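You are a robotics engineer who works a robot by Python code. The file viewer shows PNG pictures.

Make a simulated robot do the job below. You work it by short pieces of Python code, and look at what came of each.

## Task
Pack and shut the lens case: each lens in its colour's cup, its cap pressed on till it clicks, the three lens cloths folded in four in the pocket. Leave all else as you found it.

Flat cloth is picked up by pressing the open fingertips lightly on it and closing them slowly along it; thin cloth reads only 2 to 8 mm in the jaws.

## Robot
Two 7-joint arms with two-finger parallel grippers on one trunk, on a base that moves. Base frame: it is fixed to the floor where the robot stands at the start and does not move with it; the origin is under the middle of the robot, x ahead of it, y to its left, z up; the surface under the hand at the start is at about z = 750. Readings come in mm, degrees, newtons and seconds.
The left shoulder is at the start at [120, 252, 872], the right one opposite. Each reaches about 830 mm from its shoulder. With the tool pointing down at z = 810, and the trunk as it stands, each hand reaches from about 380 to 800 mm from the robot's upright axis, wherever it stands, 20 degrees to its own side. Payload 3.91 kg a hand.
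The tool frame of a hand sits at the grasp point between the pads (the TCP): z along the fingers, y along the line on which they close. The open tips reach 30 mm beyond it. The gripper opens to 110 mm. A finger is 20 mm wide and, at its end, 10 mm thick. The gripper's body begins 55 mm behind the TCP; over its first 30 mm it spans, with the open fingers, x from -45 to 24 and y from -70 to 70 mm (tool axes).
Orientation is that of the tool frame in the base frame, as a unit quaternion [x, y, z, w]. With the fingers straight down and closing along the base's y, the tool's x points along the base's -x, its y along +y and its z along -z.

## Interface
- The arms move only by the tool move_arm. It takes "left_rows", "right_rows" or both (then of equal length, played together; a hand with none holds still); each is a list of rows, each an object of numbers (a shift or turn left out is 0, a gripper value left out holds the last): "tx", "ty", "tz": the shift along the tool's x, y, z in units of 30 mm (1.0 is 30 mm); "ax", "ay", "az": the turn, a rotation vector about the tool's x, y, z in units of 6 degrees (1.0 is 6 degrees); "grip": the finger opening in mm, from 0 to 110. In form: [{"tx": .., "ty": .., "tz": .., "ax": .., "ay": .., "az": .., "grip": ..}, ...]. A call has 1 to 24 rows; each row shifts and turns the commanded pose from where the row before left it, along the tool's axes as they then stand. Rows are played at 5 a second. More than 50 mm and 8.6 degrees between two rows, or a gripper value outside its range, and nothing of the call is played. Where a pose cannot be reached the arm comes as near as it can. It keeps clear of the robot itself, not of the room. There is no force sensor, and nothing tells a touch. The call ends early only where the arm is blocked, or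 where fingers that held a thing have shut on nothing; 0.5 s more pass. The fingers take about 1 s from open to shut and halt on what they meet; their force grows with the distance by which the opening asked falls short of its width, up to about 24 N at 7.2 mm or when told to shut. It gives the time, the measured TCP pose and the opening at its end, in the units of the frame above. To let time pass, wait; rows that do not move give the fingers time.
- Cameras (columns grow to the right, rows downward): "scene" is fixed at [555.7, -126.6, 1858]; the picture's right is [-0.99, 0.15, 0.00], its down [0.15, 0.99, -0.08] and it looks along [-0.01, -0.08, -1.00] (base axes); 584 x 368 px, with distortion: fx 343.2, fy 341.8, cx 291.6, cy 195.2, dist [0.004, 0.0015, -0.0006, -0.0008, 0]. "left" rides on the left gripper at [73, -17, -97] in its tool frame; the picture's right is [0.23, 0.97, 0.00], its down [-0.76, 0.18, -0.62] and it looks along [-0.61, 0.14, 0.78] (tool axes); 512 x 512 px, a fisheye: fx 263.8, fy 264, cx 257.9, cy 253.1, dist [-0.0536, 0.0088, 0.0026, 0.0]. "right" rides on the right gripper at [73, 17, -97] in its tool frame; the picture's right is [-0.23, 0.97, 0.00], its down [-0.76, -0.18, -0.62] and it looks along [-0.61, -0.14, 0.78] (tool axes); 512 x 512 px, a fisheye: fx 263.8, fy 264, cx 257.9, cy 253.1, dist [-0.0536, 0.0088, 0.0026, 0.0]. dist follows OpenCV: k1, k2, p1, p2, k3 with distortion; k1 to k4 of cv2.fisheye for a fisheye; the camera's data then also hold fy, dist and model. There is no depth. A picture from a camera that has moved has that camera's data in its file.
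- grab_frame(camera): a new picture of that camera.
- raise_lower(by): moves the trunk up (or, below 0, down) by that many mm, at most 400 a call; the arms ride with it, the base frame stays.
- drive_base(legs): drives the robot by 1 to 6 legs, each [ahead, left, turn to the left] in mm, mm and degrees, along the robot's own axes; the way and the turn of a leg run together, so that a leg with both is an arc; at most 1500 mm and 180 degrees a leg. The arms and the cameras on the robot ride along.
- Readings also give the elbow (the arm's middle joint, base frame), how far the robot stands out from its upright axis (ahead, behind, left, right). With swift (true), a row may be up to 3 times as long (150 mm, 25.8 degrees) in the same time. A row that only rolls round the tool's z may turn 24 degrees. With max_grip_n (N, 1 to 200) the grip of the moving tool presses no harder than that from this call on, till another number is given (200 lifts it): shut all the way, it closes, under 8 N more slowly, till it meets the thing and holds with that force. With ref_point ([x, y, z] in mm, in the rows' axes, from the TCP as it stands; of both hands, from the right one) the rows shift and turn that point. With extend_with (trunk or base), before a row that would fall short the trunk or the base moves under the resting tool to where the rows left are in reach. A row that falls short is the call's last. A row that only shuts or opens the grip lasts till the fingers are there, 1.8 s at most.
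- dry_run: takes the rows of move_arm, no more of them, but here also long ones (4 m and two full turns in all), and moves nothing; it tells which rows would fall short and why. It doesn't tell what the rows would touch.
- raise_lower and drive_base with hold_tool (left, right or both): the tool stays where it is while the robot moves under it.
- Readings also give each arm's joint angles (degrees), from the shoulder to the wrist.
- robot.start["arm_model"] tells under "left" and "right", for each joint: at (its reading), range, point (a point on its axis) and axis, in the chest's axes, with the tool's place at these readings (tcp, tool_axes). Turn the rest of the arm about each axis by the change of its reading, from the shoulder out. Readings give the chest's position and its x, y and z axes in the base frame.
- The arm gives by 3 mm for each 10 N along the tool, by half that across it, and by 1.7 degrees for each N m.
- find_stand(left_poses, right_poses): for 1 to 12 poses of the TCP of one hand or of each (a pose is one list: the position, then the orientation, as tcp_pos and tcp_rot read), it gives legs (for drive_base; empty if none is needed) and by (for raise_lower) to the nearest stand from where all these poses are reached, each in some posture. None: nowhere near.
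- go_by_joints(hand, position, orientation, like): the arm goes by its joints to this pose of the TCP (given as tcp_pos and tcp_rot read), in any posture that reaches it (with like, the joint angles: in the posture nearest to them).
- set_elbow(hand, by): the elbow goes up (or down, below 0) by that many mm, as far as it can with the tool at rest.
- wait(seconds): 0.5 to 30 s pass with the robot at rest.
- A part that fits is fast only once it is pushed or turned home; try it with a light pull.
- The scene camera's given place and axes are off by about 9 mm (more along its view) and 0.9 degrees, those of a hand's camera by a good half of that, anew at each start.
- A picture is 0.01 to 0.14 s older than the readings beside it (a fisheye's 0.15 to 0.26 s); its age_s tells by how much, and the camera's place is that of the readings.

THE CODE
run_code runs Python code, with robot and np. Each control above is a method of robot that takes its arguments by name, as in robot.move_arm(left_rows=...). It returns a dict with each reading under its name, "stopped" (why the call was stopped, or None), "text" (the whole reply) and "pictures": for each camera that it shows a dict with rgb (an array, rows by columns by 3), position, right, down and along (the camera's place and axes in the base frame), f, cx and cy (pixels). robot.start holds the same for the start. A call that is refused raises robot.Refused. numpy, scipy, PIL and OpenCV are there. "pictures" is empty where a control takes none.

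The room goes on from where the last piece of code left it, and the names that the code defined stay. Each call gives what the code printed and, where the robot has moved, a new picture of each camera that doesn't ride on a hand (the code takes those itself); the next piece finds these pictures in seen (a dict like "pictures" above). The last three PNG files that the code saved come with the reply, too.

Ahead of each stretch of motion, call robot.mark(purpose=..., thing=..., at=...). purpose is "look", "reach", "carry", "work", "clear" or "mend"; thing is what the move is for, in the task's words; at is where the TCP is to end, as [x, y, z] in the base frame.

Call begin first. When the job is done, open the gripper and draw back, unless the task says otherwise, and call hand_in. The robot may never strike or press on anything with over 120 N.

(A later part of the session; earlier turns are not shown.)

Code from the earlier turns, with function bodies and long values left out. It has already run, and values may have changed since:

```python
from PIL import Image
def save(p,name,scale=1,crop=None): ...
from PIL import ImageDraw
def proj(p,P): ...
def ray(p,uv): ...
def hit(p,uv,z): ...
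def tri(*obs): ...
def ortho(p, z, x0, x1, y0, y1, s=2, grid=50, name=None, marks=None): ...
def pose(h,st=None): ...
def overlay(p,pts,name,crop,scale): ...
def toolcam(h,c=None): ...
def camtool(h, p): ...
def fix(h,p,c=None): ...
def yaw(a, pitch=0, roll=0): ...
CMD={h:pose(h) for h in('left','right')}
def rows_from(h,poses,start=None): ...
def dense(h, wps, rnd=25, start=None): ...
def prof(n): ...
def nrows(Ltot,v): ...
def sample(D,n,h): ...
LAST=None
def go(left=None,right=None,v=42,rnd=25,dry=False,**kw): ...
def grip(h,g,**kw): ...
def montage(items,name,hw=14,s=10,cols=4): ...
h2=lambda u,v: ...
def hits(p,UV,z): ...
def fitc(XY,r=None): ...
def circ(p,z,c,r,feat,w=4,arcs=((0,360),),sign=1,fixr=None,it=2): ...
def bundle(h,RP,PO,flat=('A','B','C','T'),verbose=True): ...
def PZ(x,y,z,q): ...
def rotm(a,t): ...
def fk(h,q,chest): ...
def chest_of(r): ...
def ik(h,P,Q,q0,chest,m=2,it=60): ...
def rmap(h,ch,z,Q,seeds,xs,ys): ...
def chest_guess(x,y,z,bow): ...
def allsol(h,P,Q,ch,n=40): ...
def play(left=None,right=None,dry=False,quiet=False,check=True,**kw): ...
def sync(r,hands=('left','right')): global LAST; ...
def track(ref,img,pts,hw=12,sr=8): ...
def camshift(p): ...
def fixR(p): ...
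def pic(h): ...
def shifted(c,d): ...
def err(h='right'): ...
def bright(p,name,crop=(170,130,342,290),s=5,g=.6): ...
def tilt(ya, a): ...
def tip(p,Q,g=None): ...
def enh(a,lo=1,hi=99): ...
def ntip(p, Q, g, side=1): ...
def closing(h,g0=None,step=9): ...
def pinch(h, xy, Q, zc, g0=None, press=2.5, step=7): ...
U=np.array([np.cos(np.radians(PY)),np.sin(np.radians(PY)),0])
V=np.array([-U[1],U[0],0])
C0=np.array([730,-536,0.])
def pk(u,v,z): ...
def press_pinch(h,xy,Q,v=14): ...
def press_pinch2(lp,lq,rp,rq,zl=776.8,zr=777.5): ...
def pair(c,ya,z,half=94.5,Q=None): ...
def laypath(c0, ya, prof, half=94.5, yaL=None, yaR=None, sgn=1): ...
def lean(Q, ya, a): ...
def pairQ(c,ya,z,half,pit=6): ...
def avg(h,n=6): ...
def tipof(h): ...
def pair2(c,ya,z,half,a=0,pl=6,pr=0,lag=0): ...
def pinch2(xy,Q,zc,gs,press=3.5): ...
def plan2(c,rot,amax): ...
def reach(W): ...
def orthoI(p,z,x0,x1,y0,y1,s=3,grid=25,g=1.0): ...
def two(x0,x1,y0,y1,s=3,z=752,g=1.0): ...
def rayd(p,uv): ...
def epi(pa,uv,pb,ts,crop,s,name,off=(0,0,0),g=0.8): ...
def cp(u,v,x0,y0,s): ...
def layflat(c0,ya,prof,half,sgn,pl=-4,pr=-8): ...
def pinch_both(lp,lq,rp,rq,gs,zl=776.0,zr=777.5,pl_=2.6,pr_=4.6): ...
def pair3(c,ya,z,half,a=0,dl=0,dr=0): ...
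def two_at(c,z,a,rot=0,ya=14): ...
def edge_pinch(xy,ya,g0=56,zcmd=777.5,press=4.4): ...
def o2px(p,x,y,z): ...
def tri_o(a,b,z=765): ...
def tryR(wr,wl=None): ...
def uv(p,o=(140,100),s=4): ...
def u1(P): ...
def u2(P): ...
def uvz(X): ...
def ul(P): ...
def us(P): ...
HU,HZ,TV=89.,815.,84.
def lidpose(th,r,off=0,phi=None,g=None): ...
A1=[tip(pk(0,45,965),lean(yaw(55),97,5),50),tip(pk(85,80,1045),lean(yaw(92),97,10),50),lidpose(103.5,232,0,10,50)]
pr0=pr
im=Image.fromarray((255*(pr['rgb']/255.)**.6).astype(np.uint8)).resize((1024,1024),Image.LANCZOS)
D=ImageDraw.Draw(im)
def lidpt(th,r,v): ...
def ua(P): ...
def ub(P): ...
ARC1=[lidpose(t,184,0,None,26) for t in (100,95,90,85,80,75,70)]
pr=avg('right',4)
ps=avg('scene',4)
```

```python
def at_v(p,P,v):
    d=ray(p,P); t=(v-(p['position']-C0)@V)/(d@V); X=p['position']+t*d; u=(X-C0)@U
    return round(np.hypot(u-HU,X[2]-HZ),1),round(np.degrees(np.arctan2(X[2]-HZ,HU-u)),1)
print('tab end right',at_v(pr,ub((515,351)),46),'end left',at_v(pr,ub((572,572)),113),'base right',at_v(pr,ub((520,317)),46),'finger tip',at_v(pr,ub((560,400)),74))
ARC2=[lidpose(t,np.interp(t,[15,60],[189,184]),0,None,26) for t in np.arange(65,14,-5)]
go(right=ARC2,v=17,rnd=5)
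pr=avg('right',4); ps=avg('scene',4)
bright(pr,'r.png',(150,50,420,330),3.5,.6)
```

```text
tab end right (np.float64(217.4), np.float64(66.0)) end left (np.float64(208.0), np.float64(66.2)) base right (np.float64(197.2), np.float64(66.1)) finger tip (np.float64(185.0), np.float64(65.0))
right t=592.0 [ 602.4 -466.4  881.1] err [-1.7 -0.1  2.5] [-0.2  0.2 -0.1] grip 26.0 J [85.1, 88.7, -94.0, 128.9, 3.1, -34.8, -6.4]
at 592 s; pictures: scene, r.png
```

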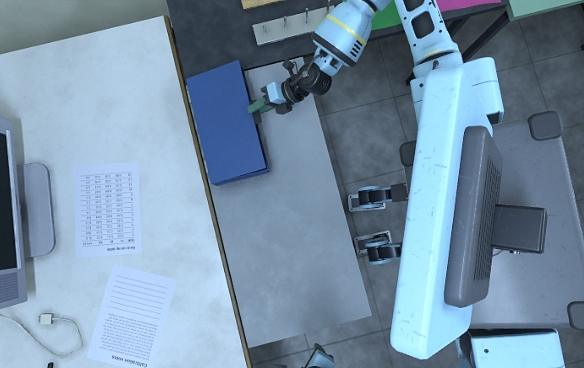

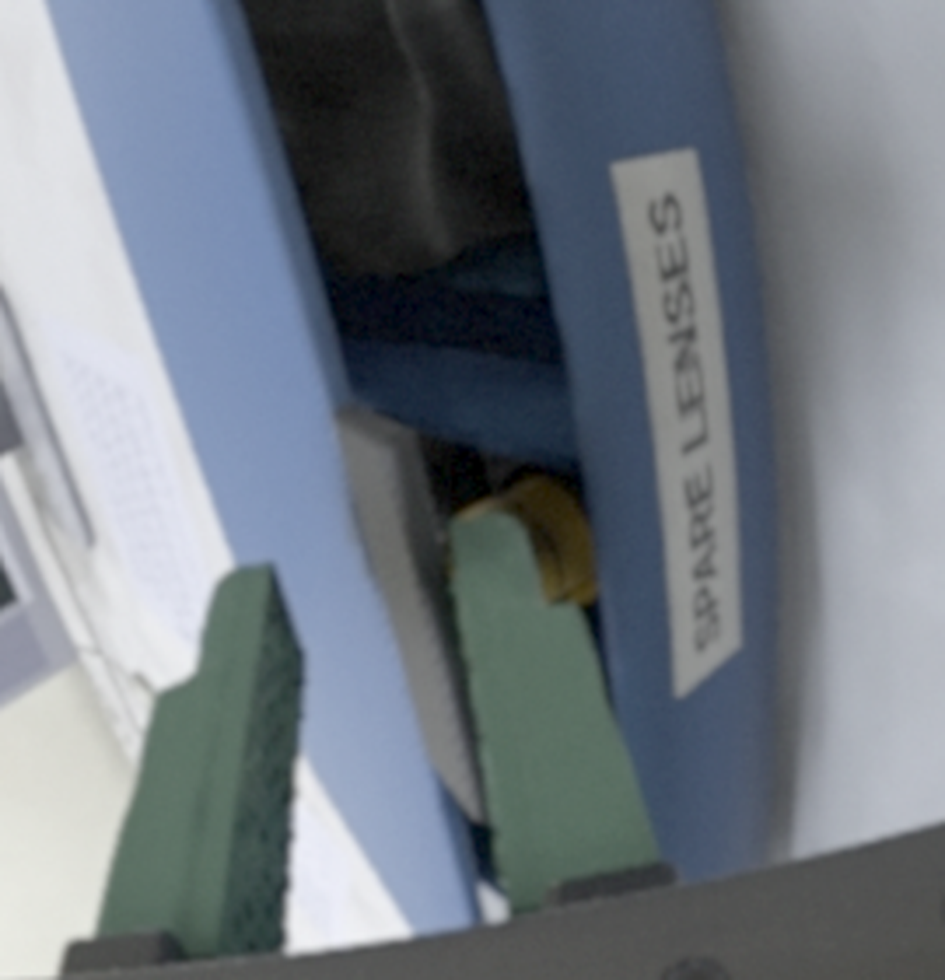

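```python
print(LAST['right_elbow'])
ARC3=[lidpose(t,190,0,min(62-0.495*t,58),None) for t in (10,5,0,-1.5)]
go(right=ARC3,v=9,rnd=4)
pr=avg('right',4); ps=avg('scene',4)
bright(pr,'r.png',(150,50,420,330),3.5,.6); bright(ps,'s.png',(165,45,315,200),6,.7)
```

```text
[238.0, -660.0, 1134.1]
right t=594.2 [ 594.2 -467.9  825.4] err [-1.6 -0.6  2.2] [-0.2  0.  -0.3] grip 26.2 J [77.0, 84.1, -97.4, 123.0, -23.1, -35.5, 14.9]
at 594 s; pictures: scene, r.png, s.png
```

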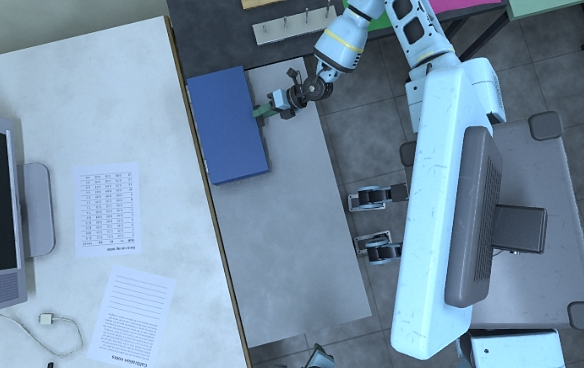

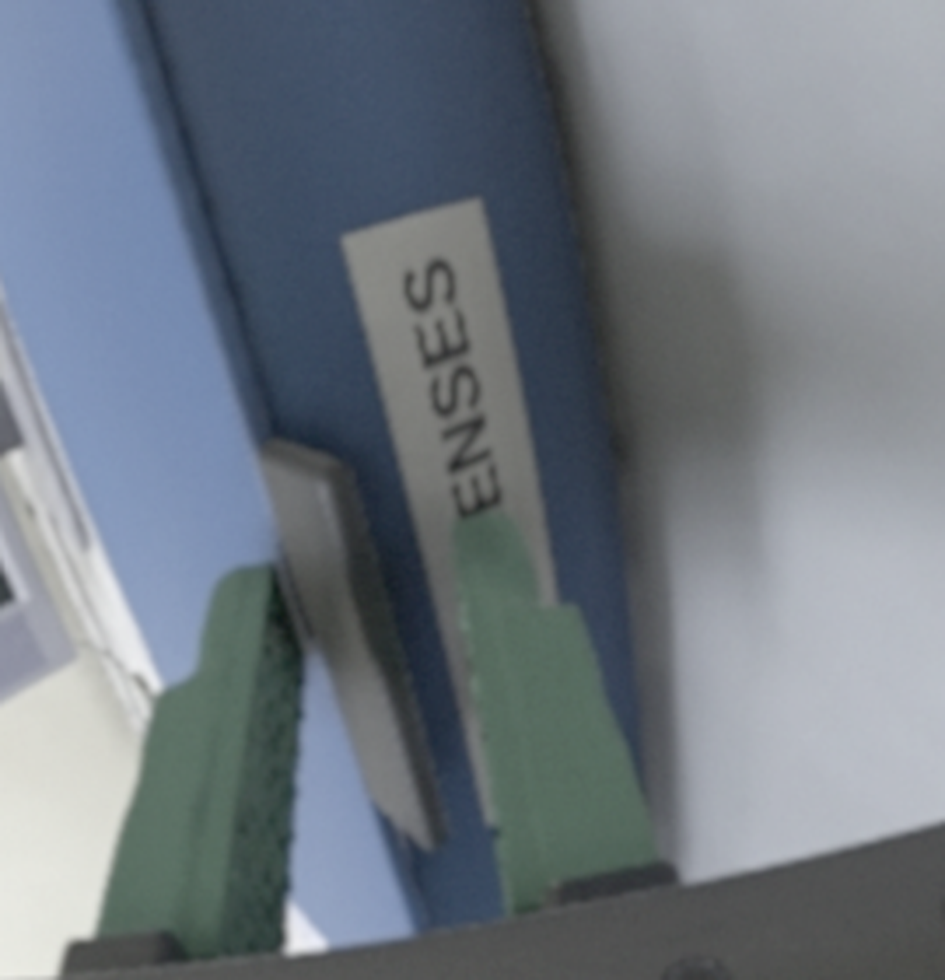

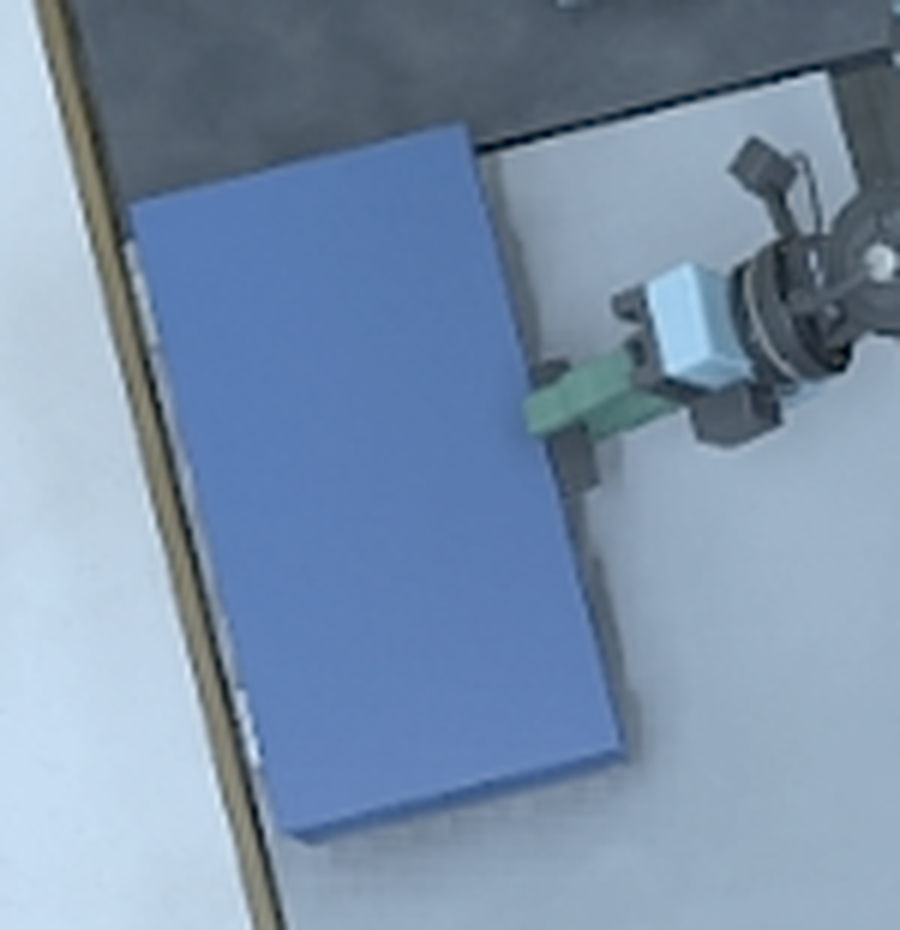

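```python
P,Qc=CMD['right']
robot.mark(purpose='work',thing='lid of the lens case: press it shut',at=list((P-[0,0,6]).round()))
go(right=[(P-[0,0,6],Qc)],v=3)
pr=avg('right',4); bright(pr,'l.png',(150,50,420,330),3.5,.6)
robot.mark(purpose='clear',thing='lid of the lens case',at=[530,-470,940])
Wc=[(P+[0,0,3]-6*U,Qc,None),(P+[0,0,6]-48*U,Qc,None),([530,-472,880],lean(yaw(97),97,45),60),([530,-470,940],lean(yaw(97),97,25),70)]
t=tryR(Wc); print(t); assert 'every' in t
go(right=Wc,v=22,rnd=8)
pr=avg('right',4); ps=avg('scene',6)
bright(pr,'r.png',(0,0,512,400),2,.6); save(ps,'s.png',2)
```

```text
right t=594.8 [ 593.7 -468.   824.6] err [-2.1 -0.7  7.4] [-0.1 -0.6 -0.3] grip 27.5 J [76.4, 83.9, -97.3, 122.6, -25.0, -35.7, 16.5]
every row is in reach
right t=597.9 [ 528.6 -470.2  942.2] err [-1.4 -0.2  2.2] [-0.3  0.1 -0.3] grip 69.7 J [82.0, 96.2, -67.7, 137.6, 67.9, -61.0, -48.6]
at 598 s; pictures: scene, l.png, r.png, s.png
```

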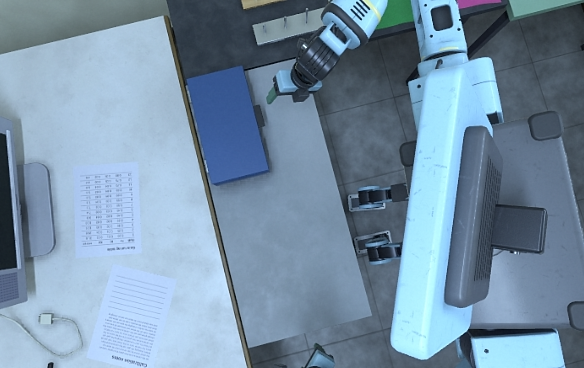

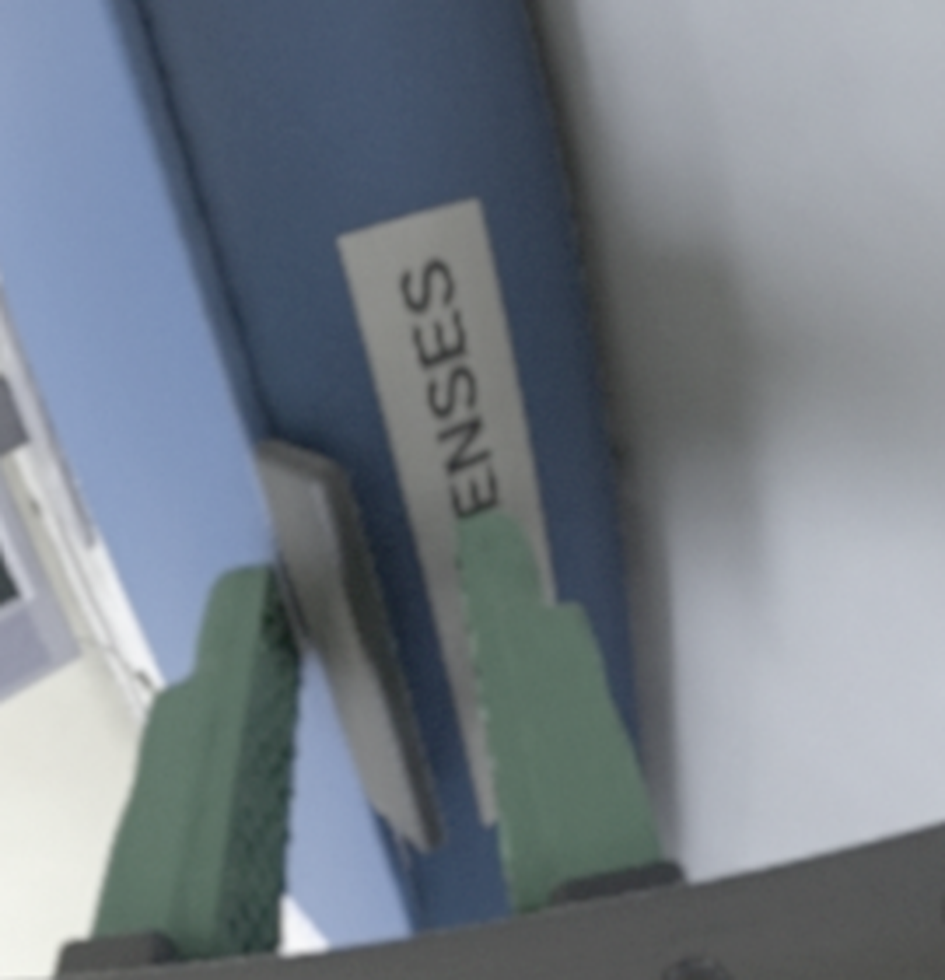

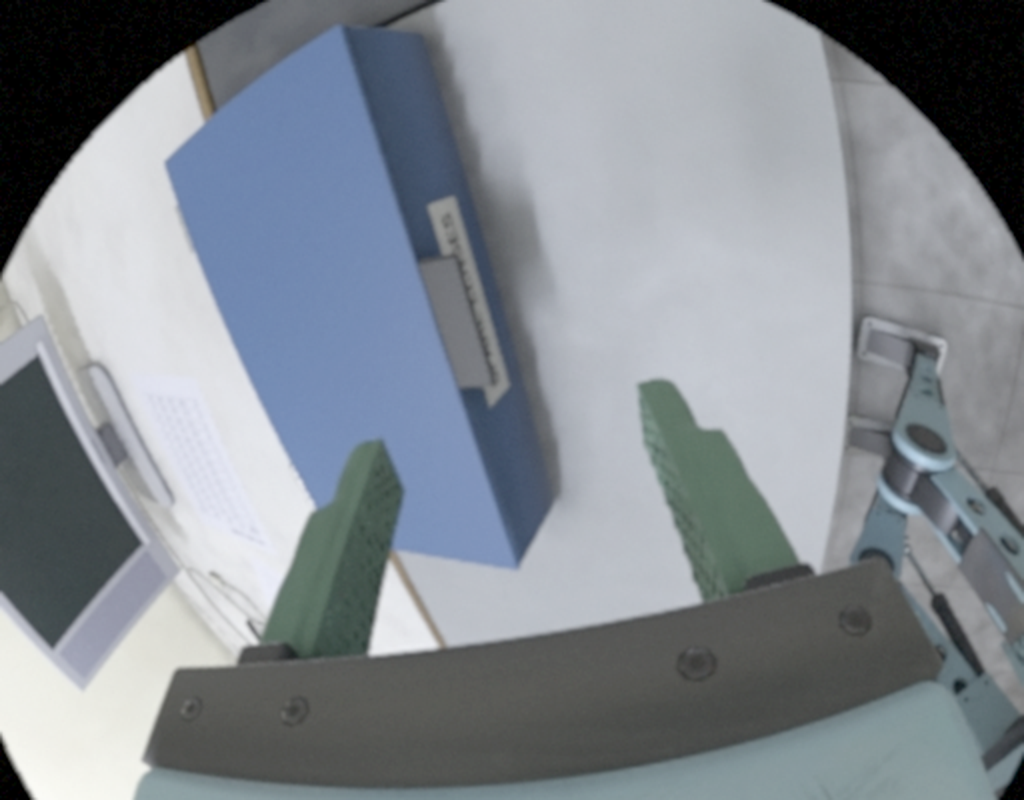

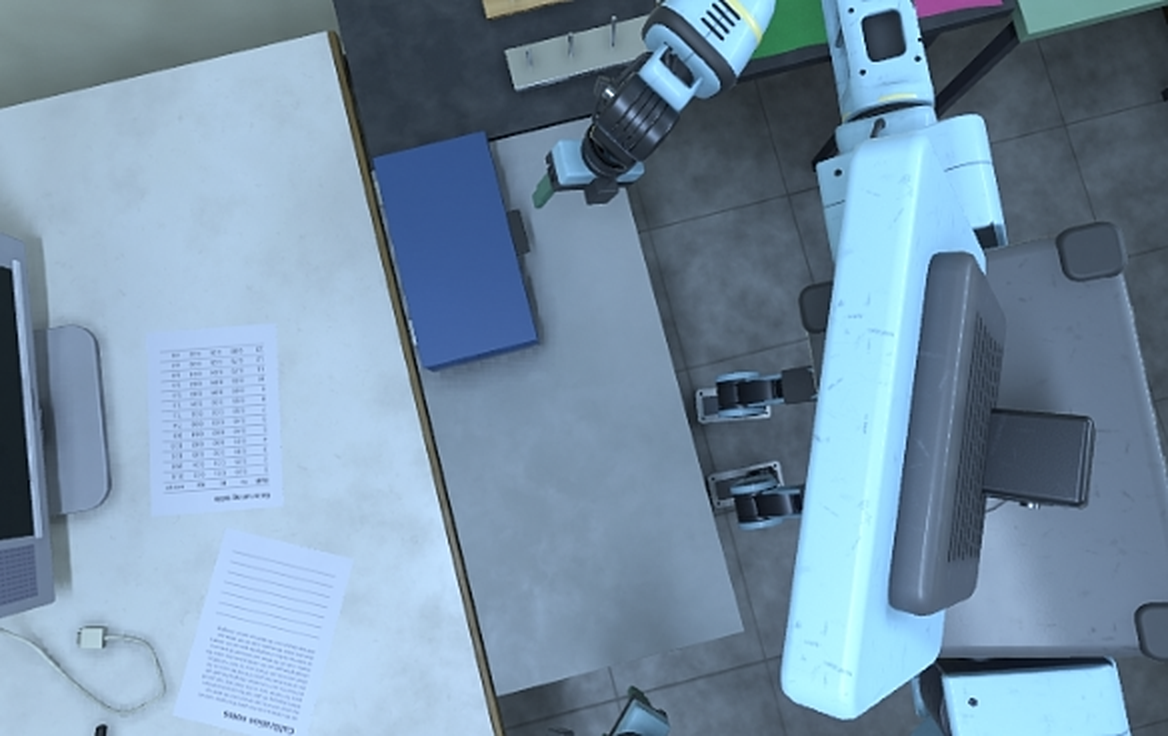

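```python
s0=robot.start['pictures']['scene']['rgb']
save(np.vstack([s0,ps['rgb']]),'s.png',1.7)
```

```text
at 598 s; pictures: s.png
```

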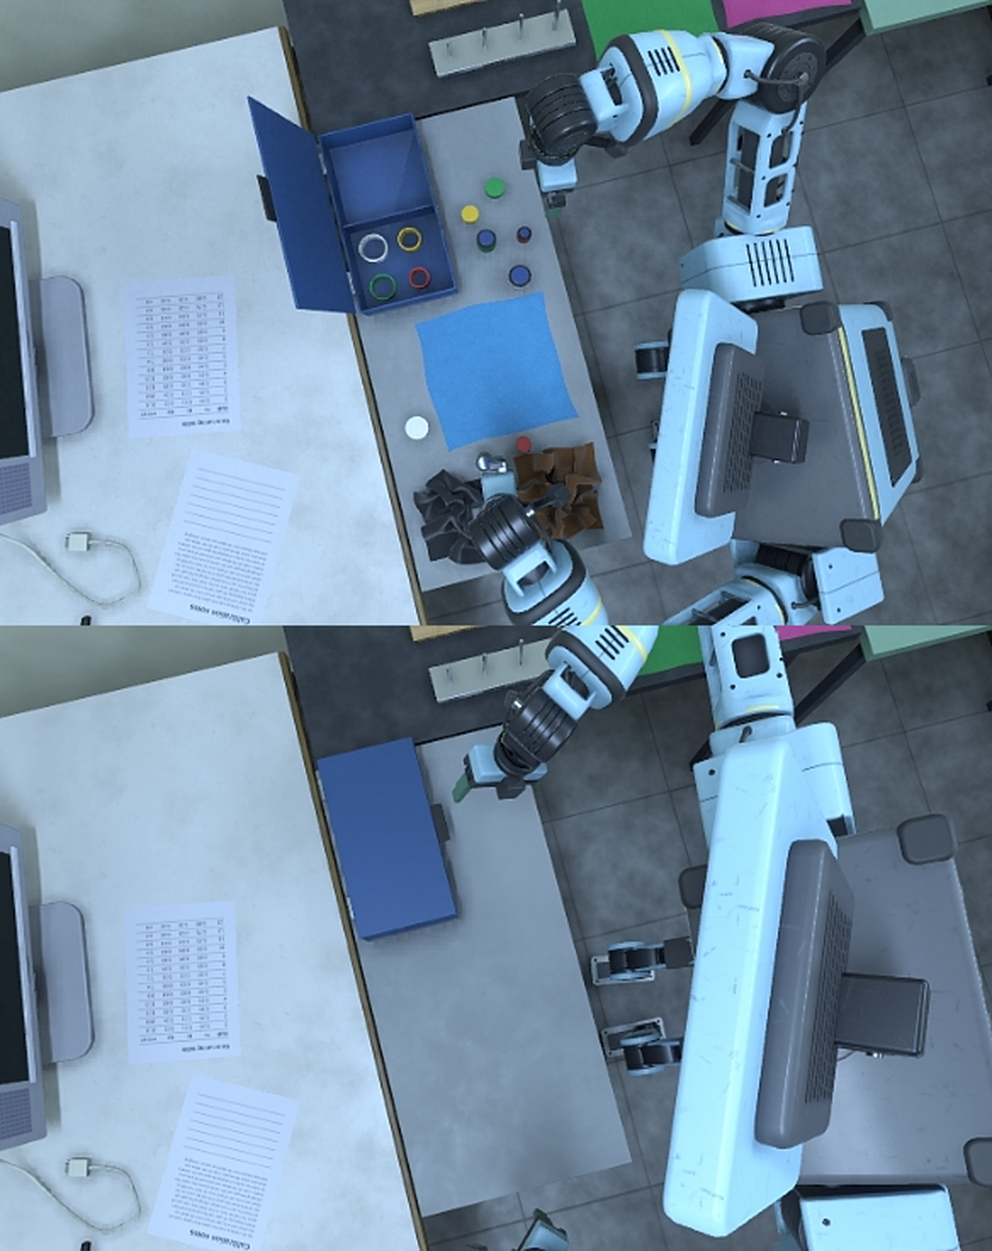

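Request:
hand_in()

```text
Handed in.
```

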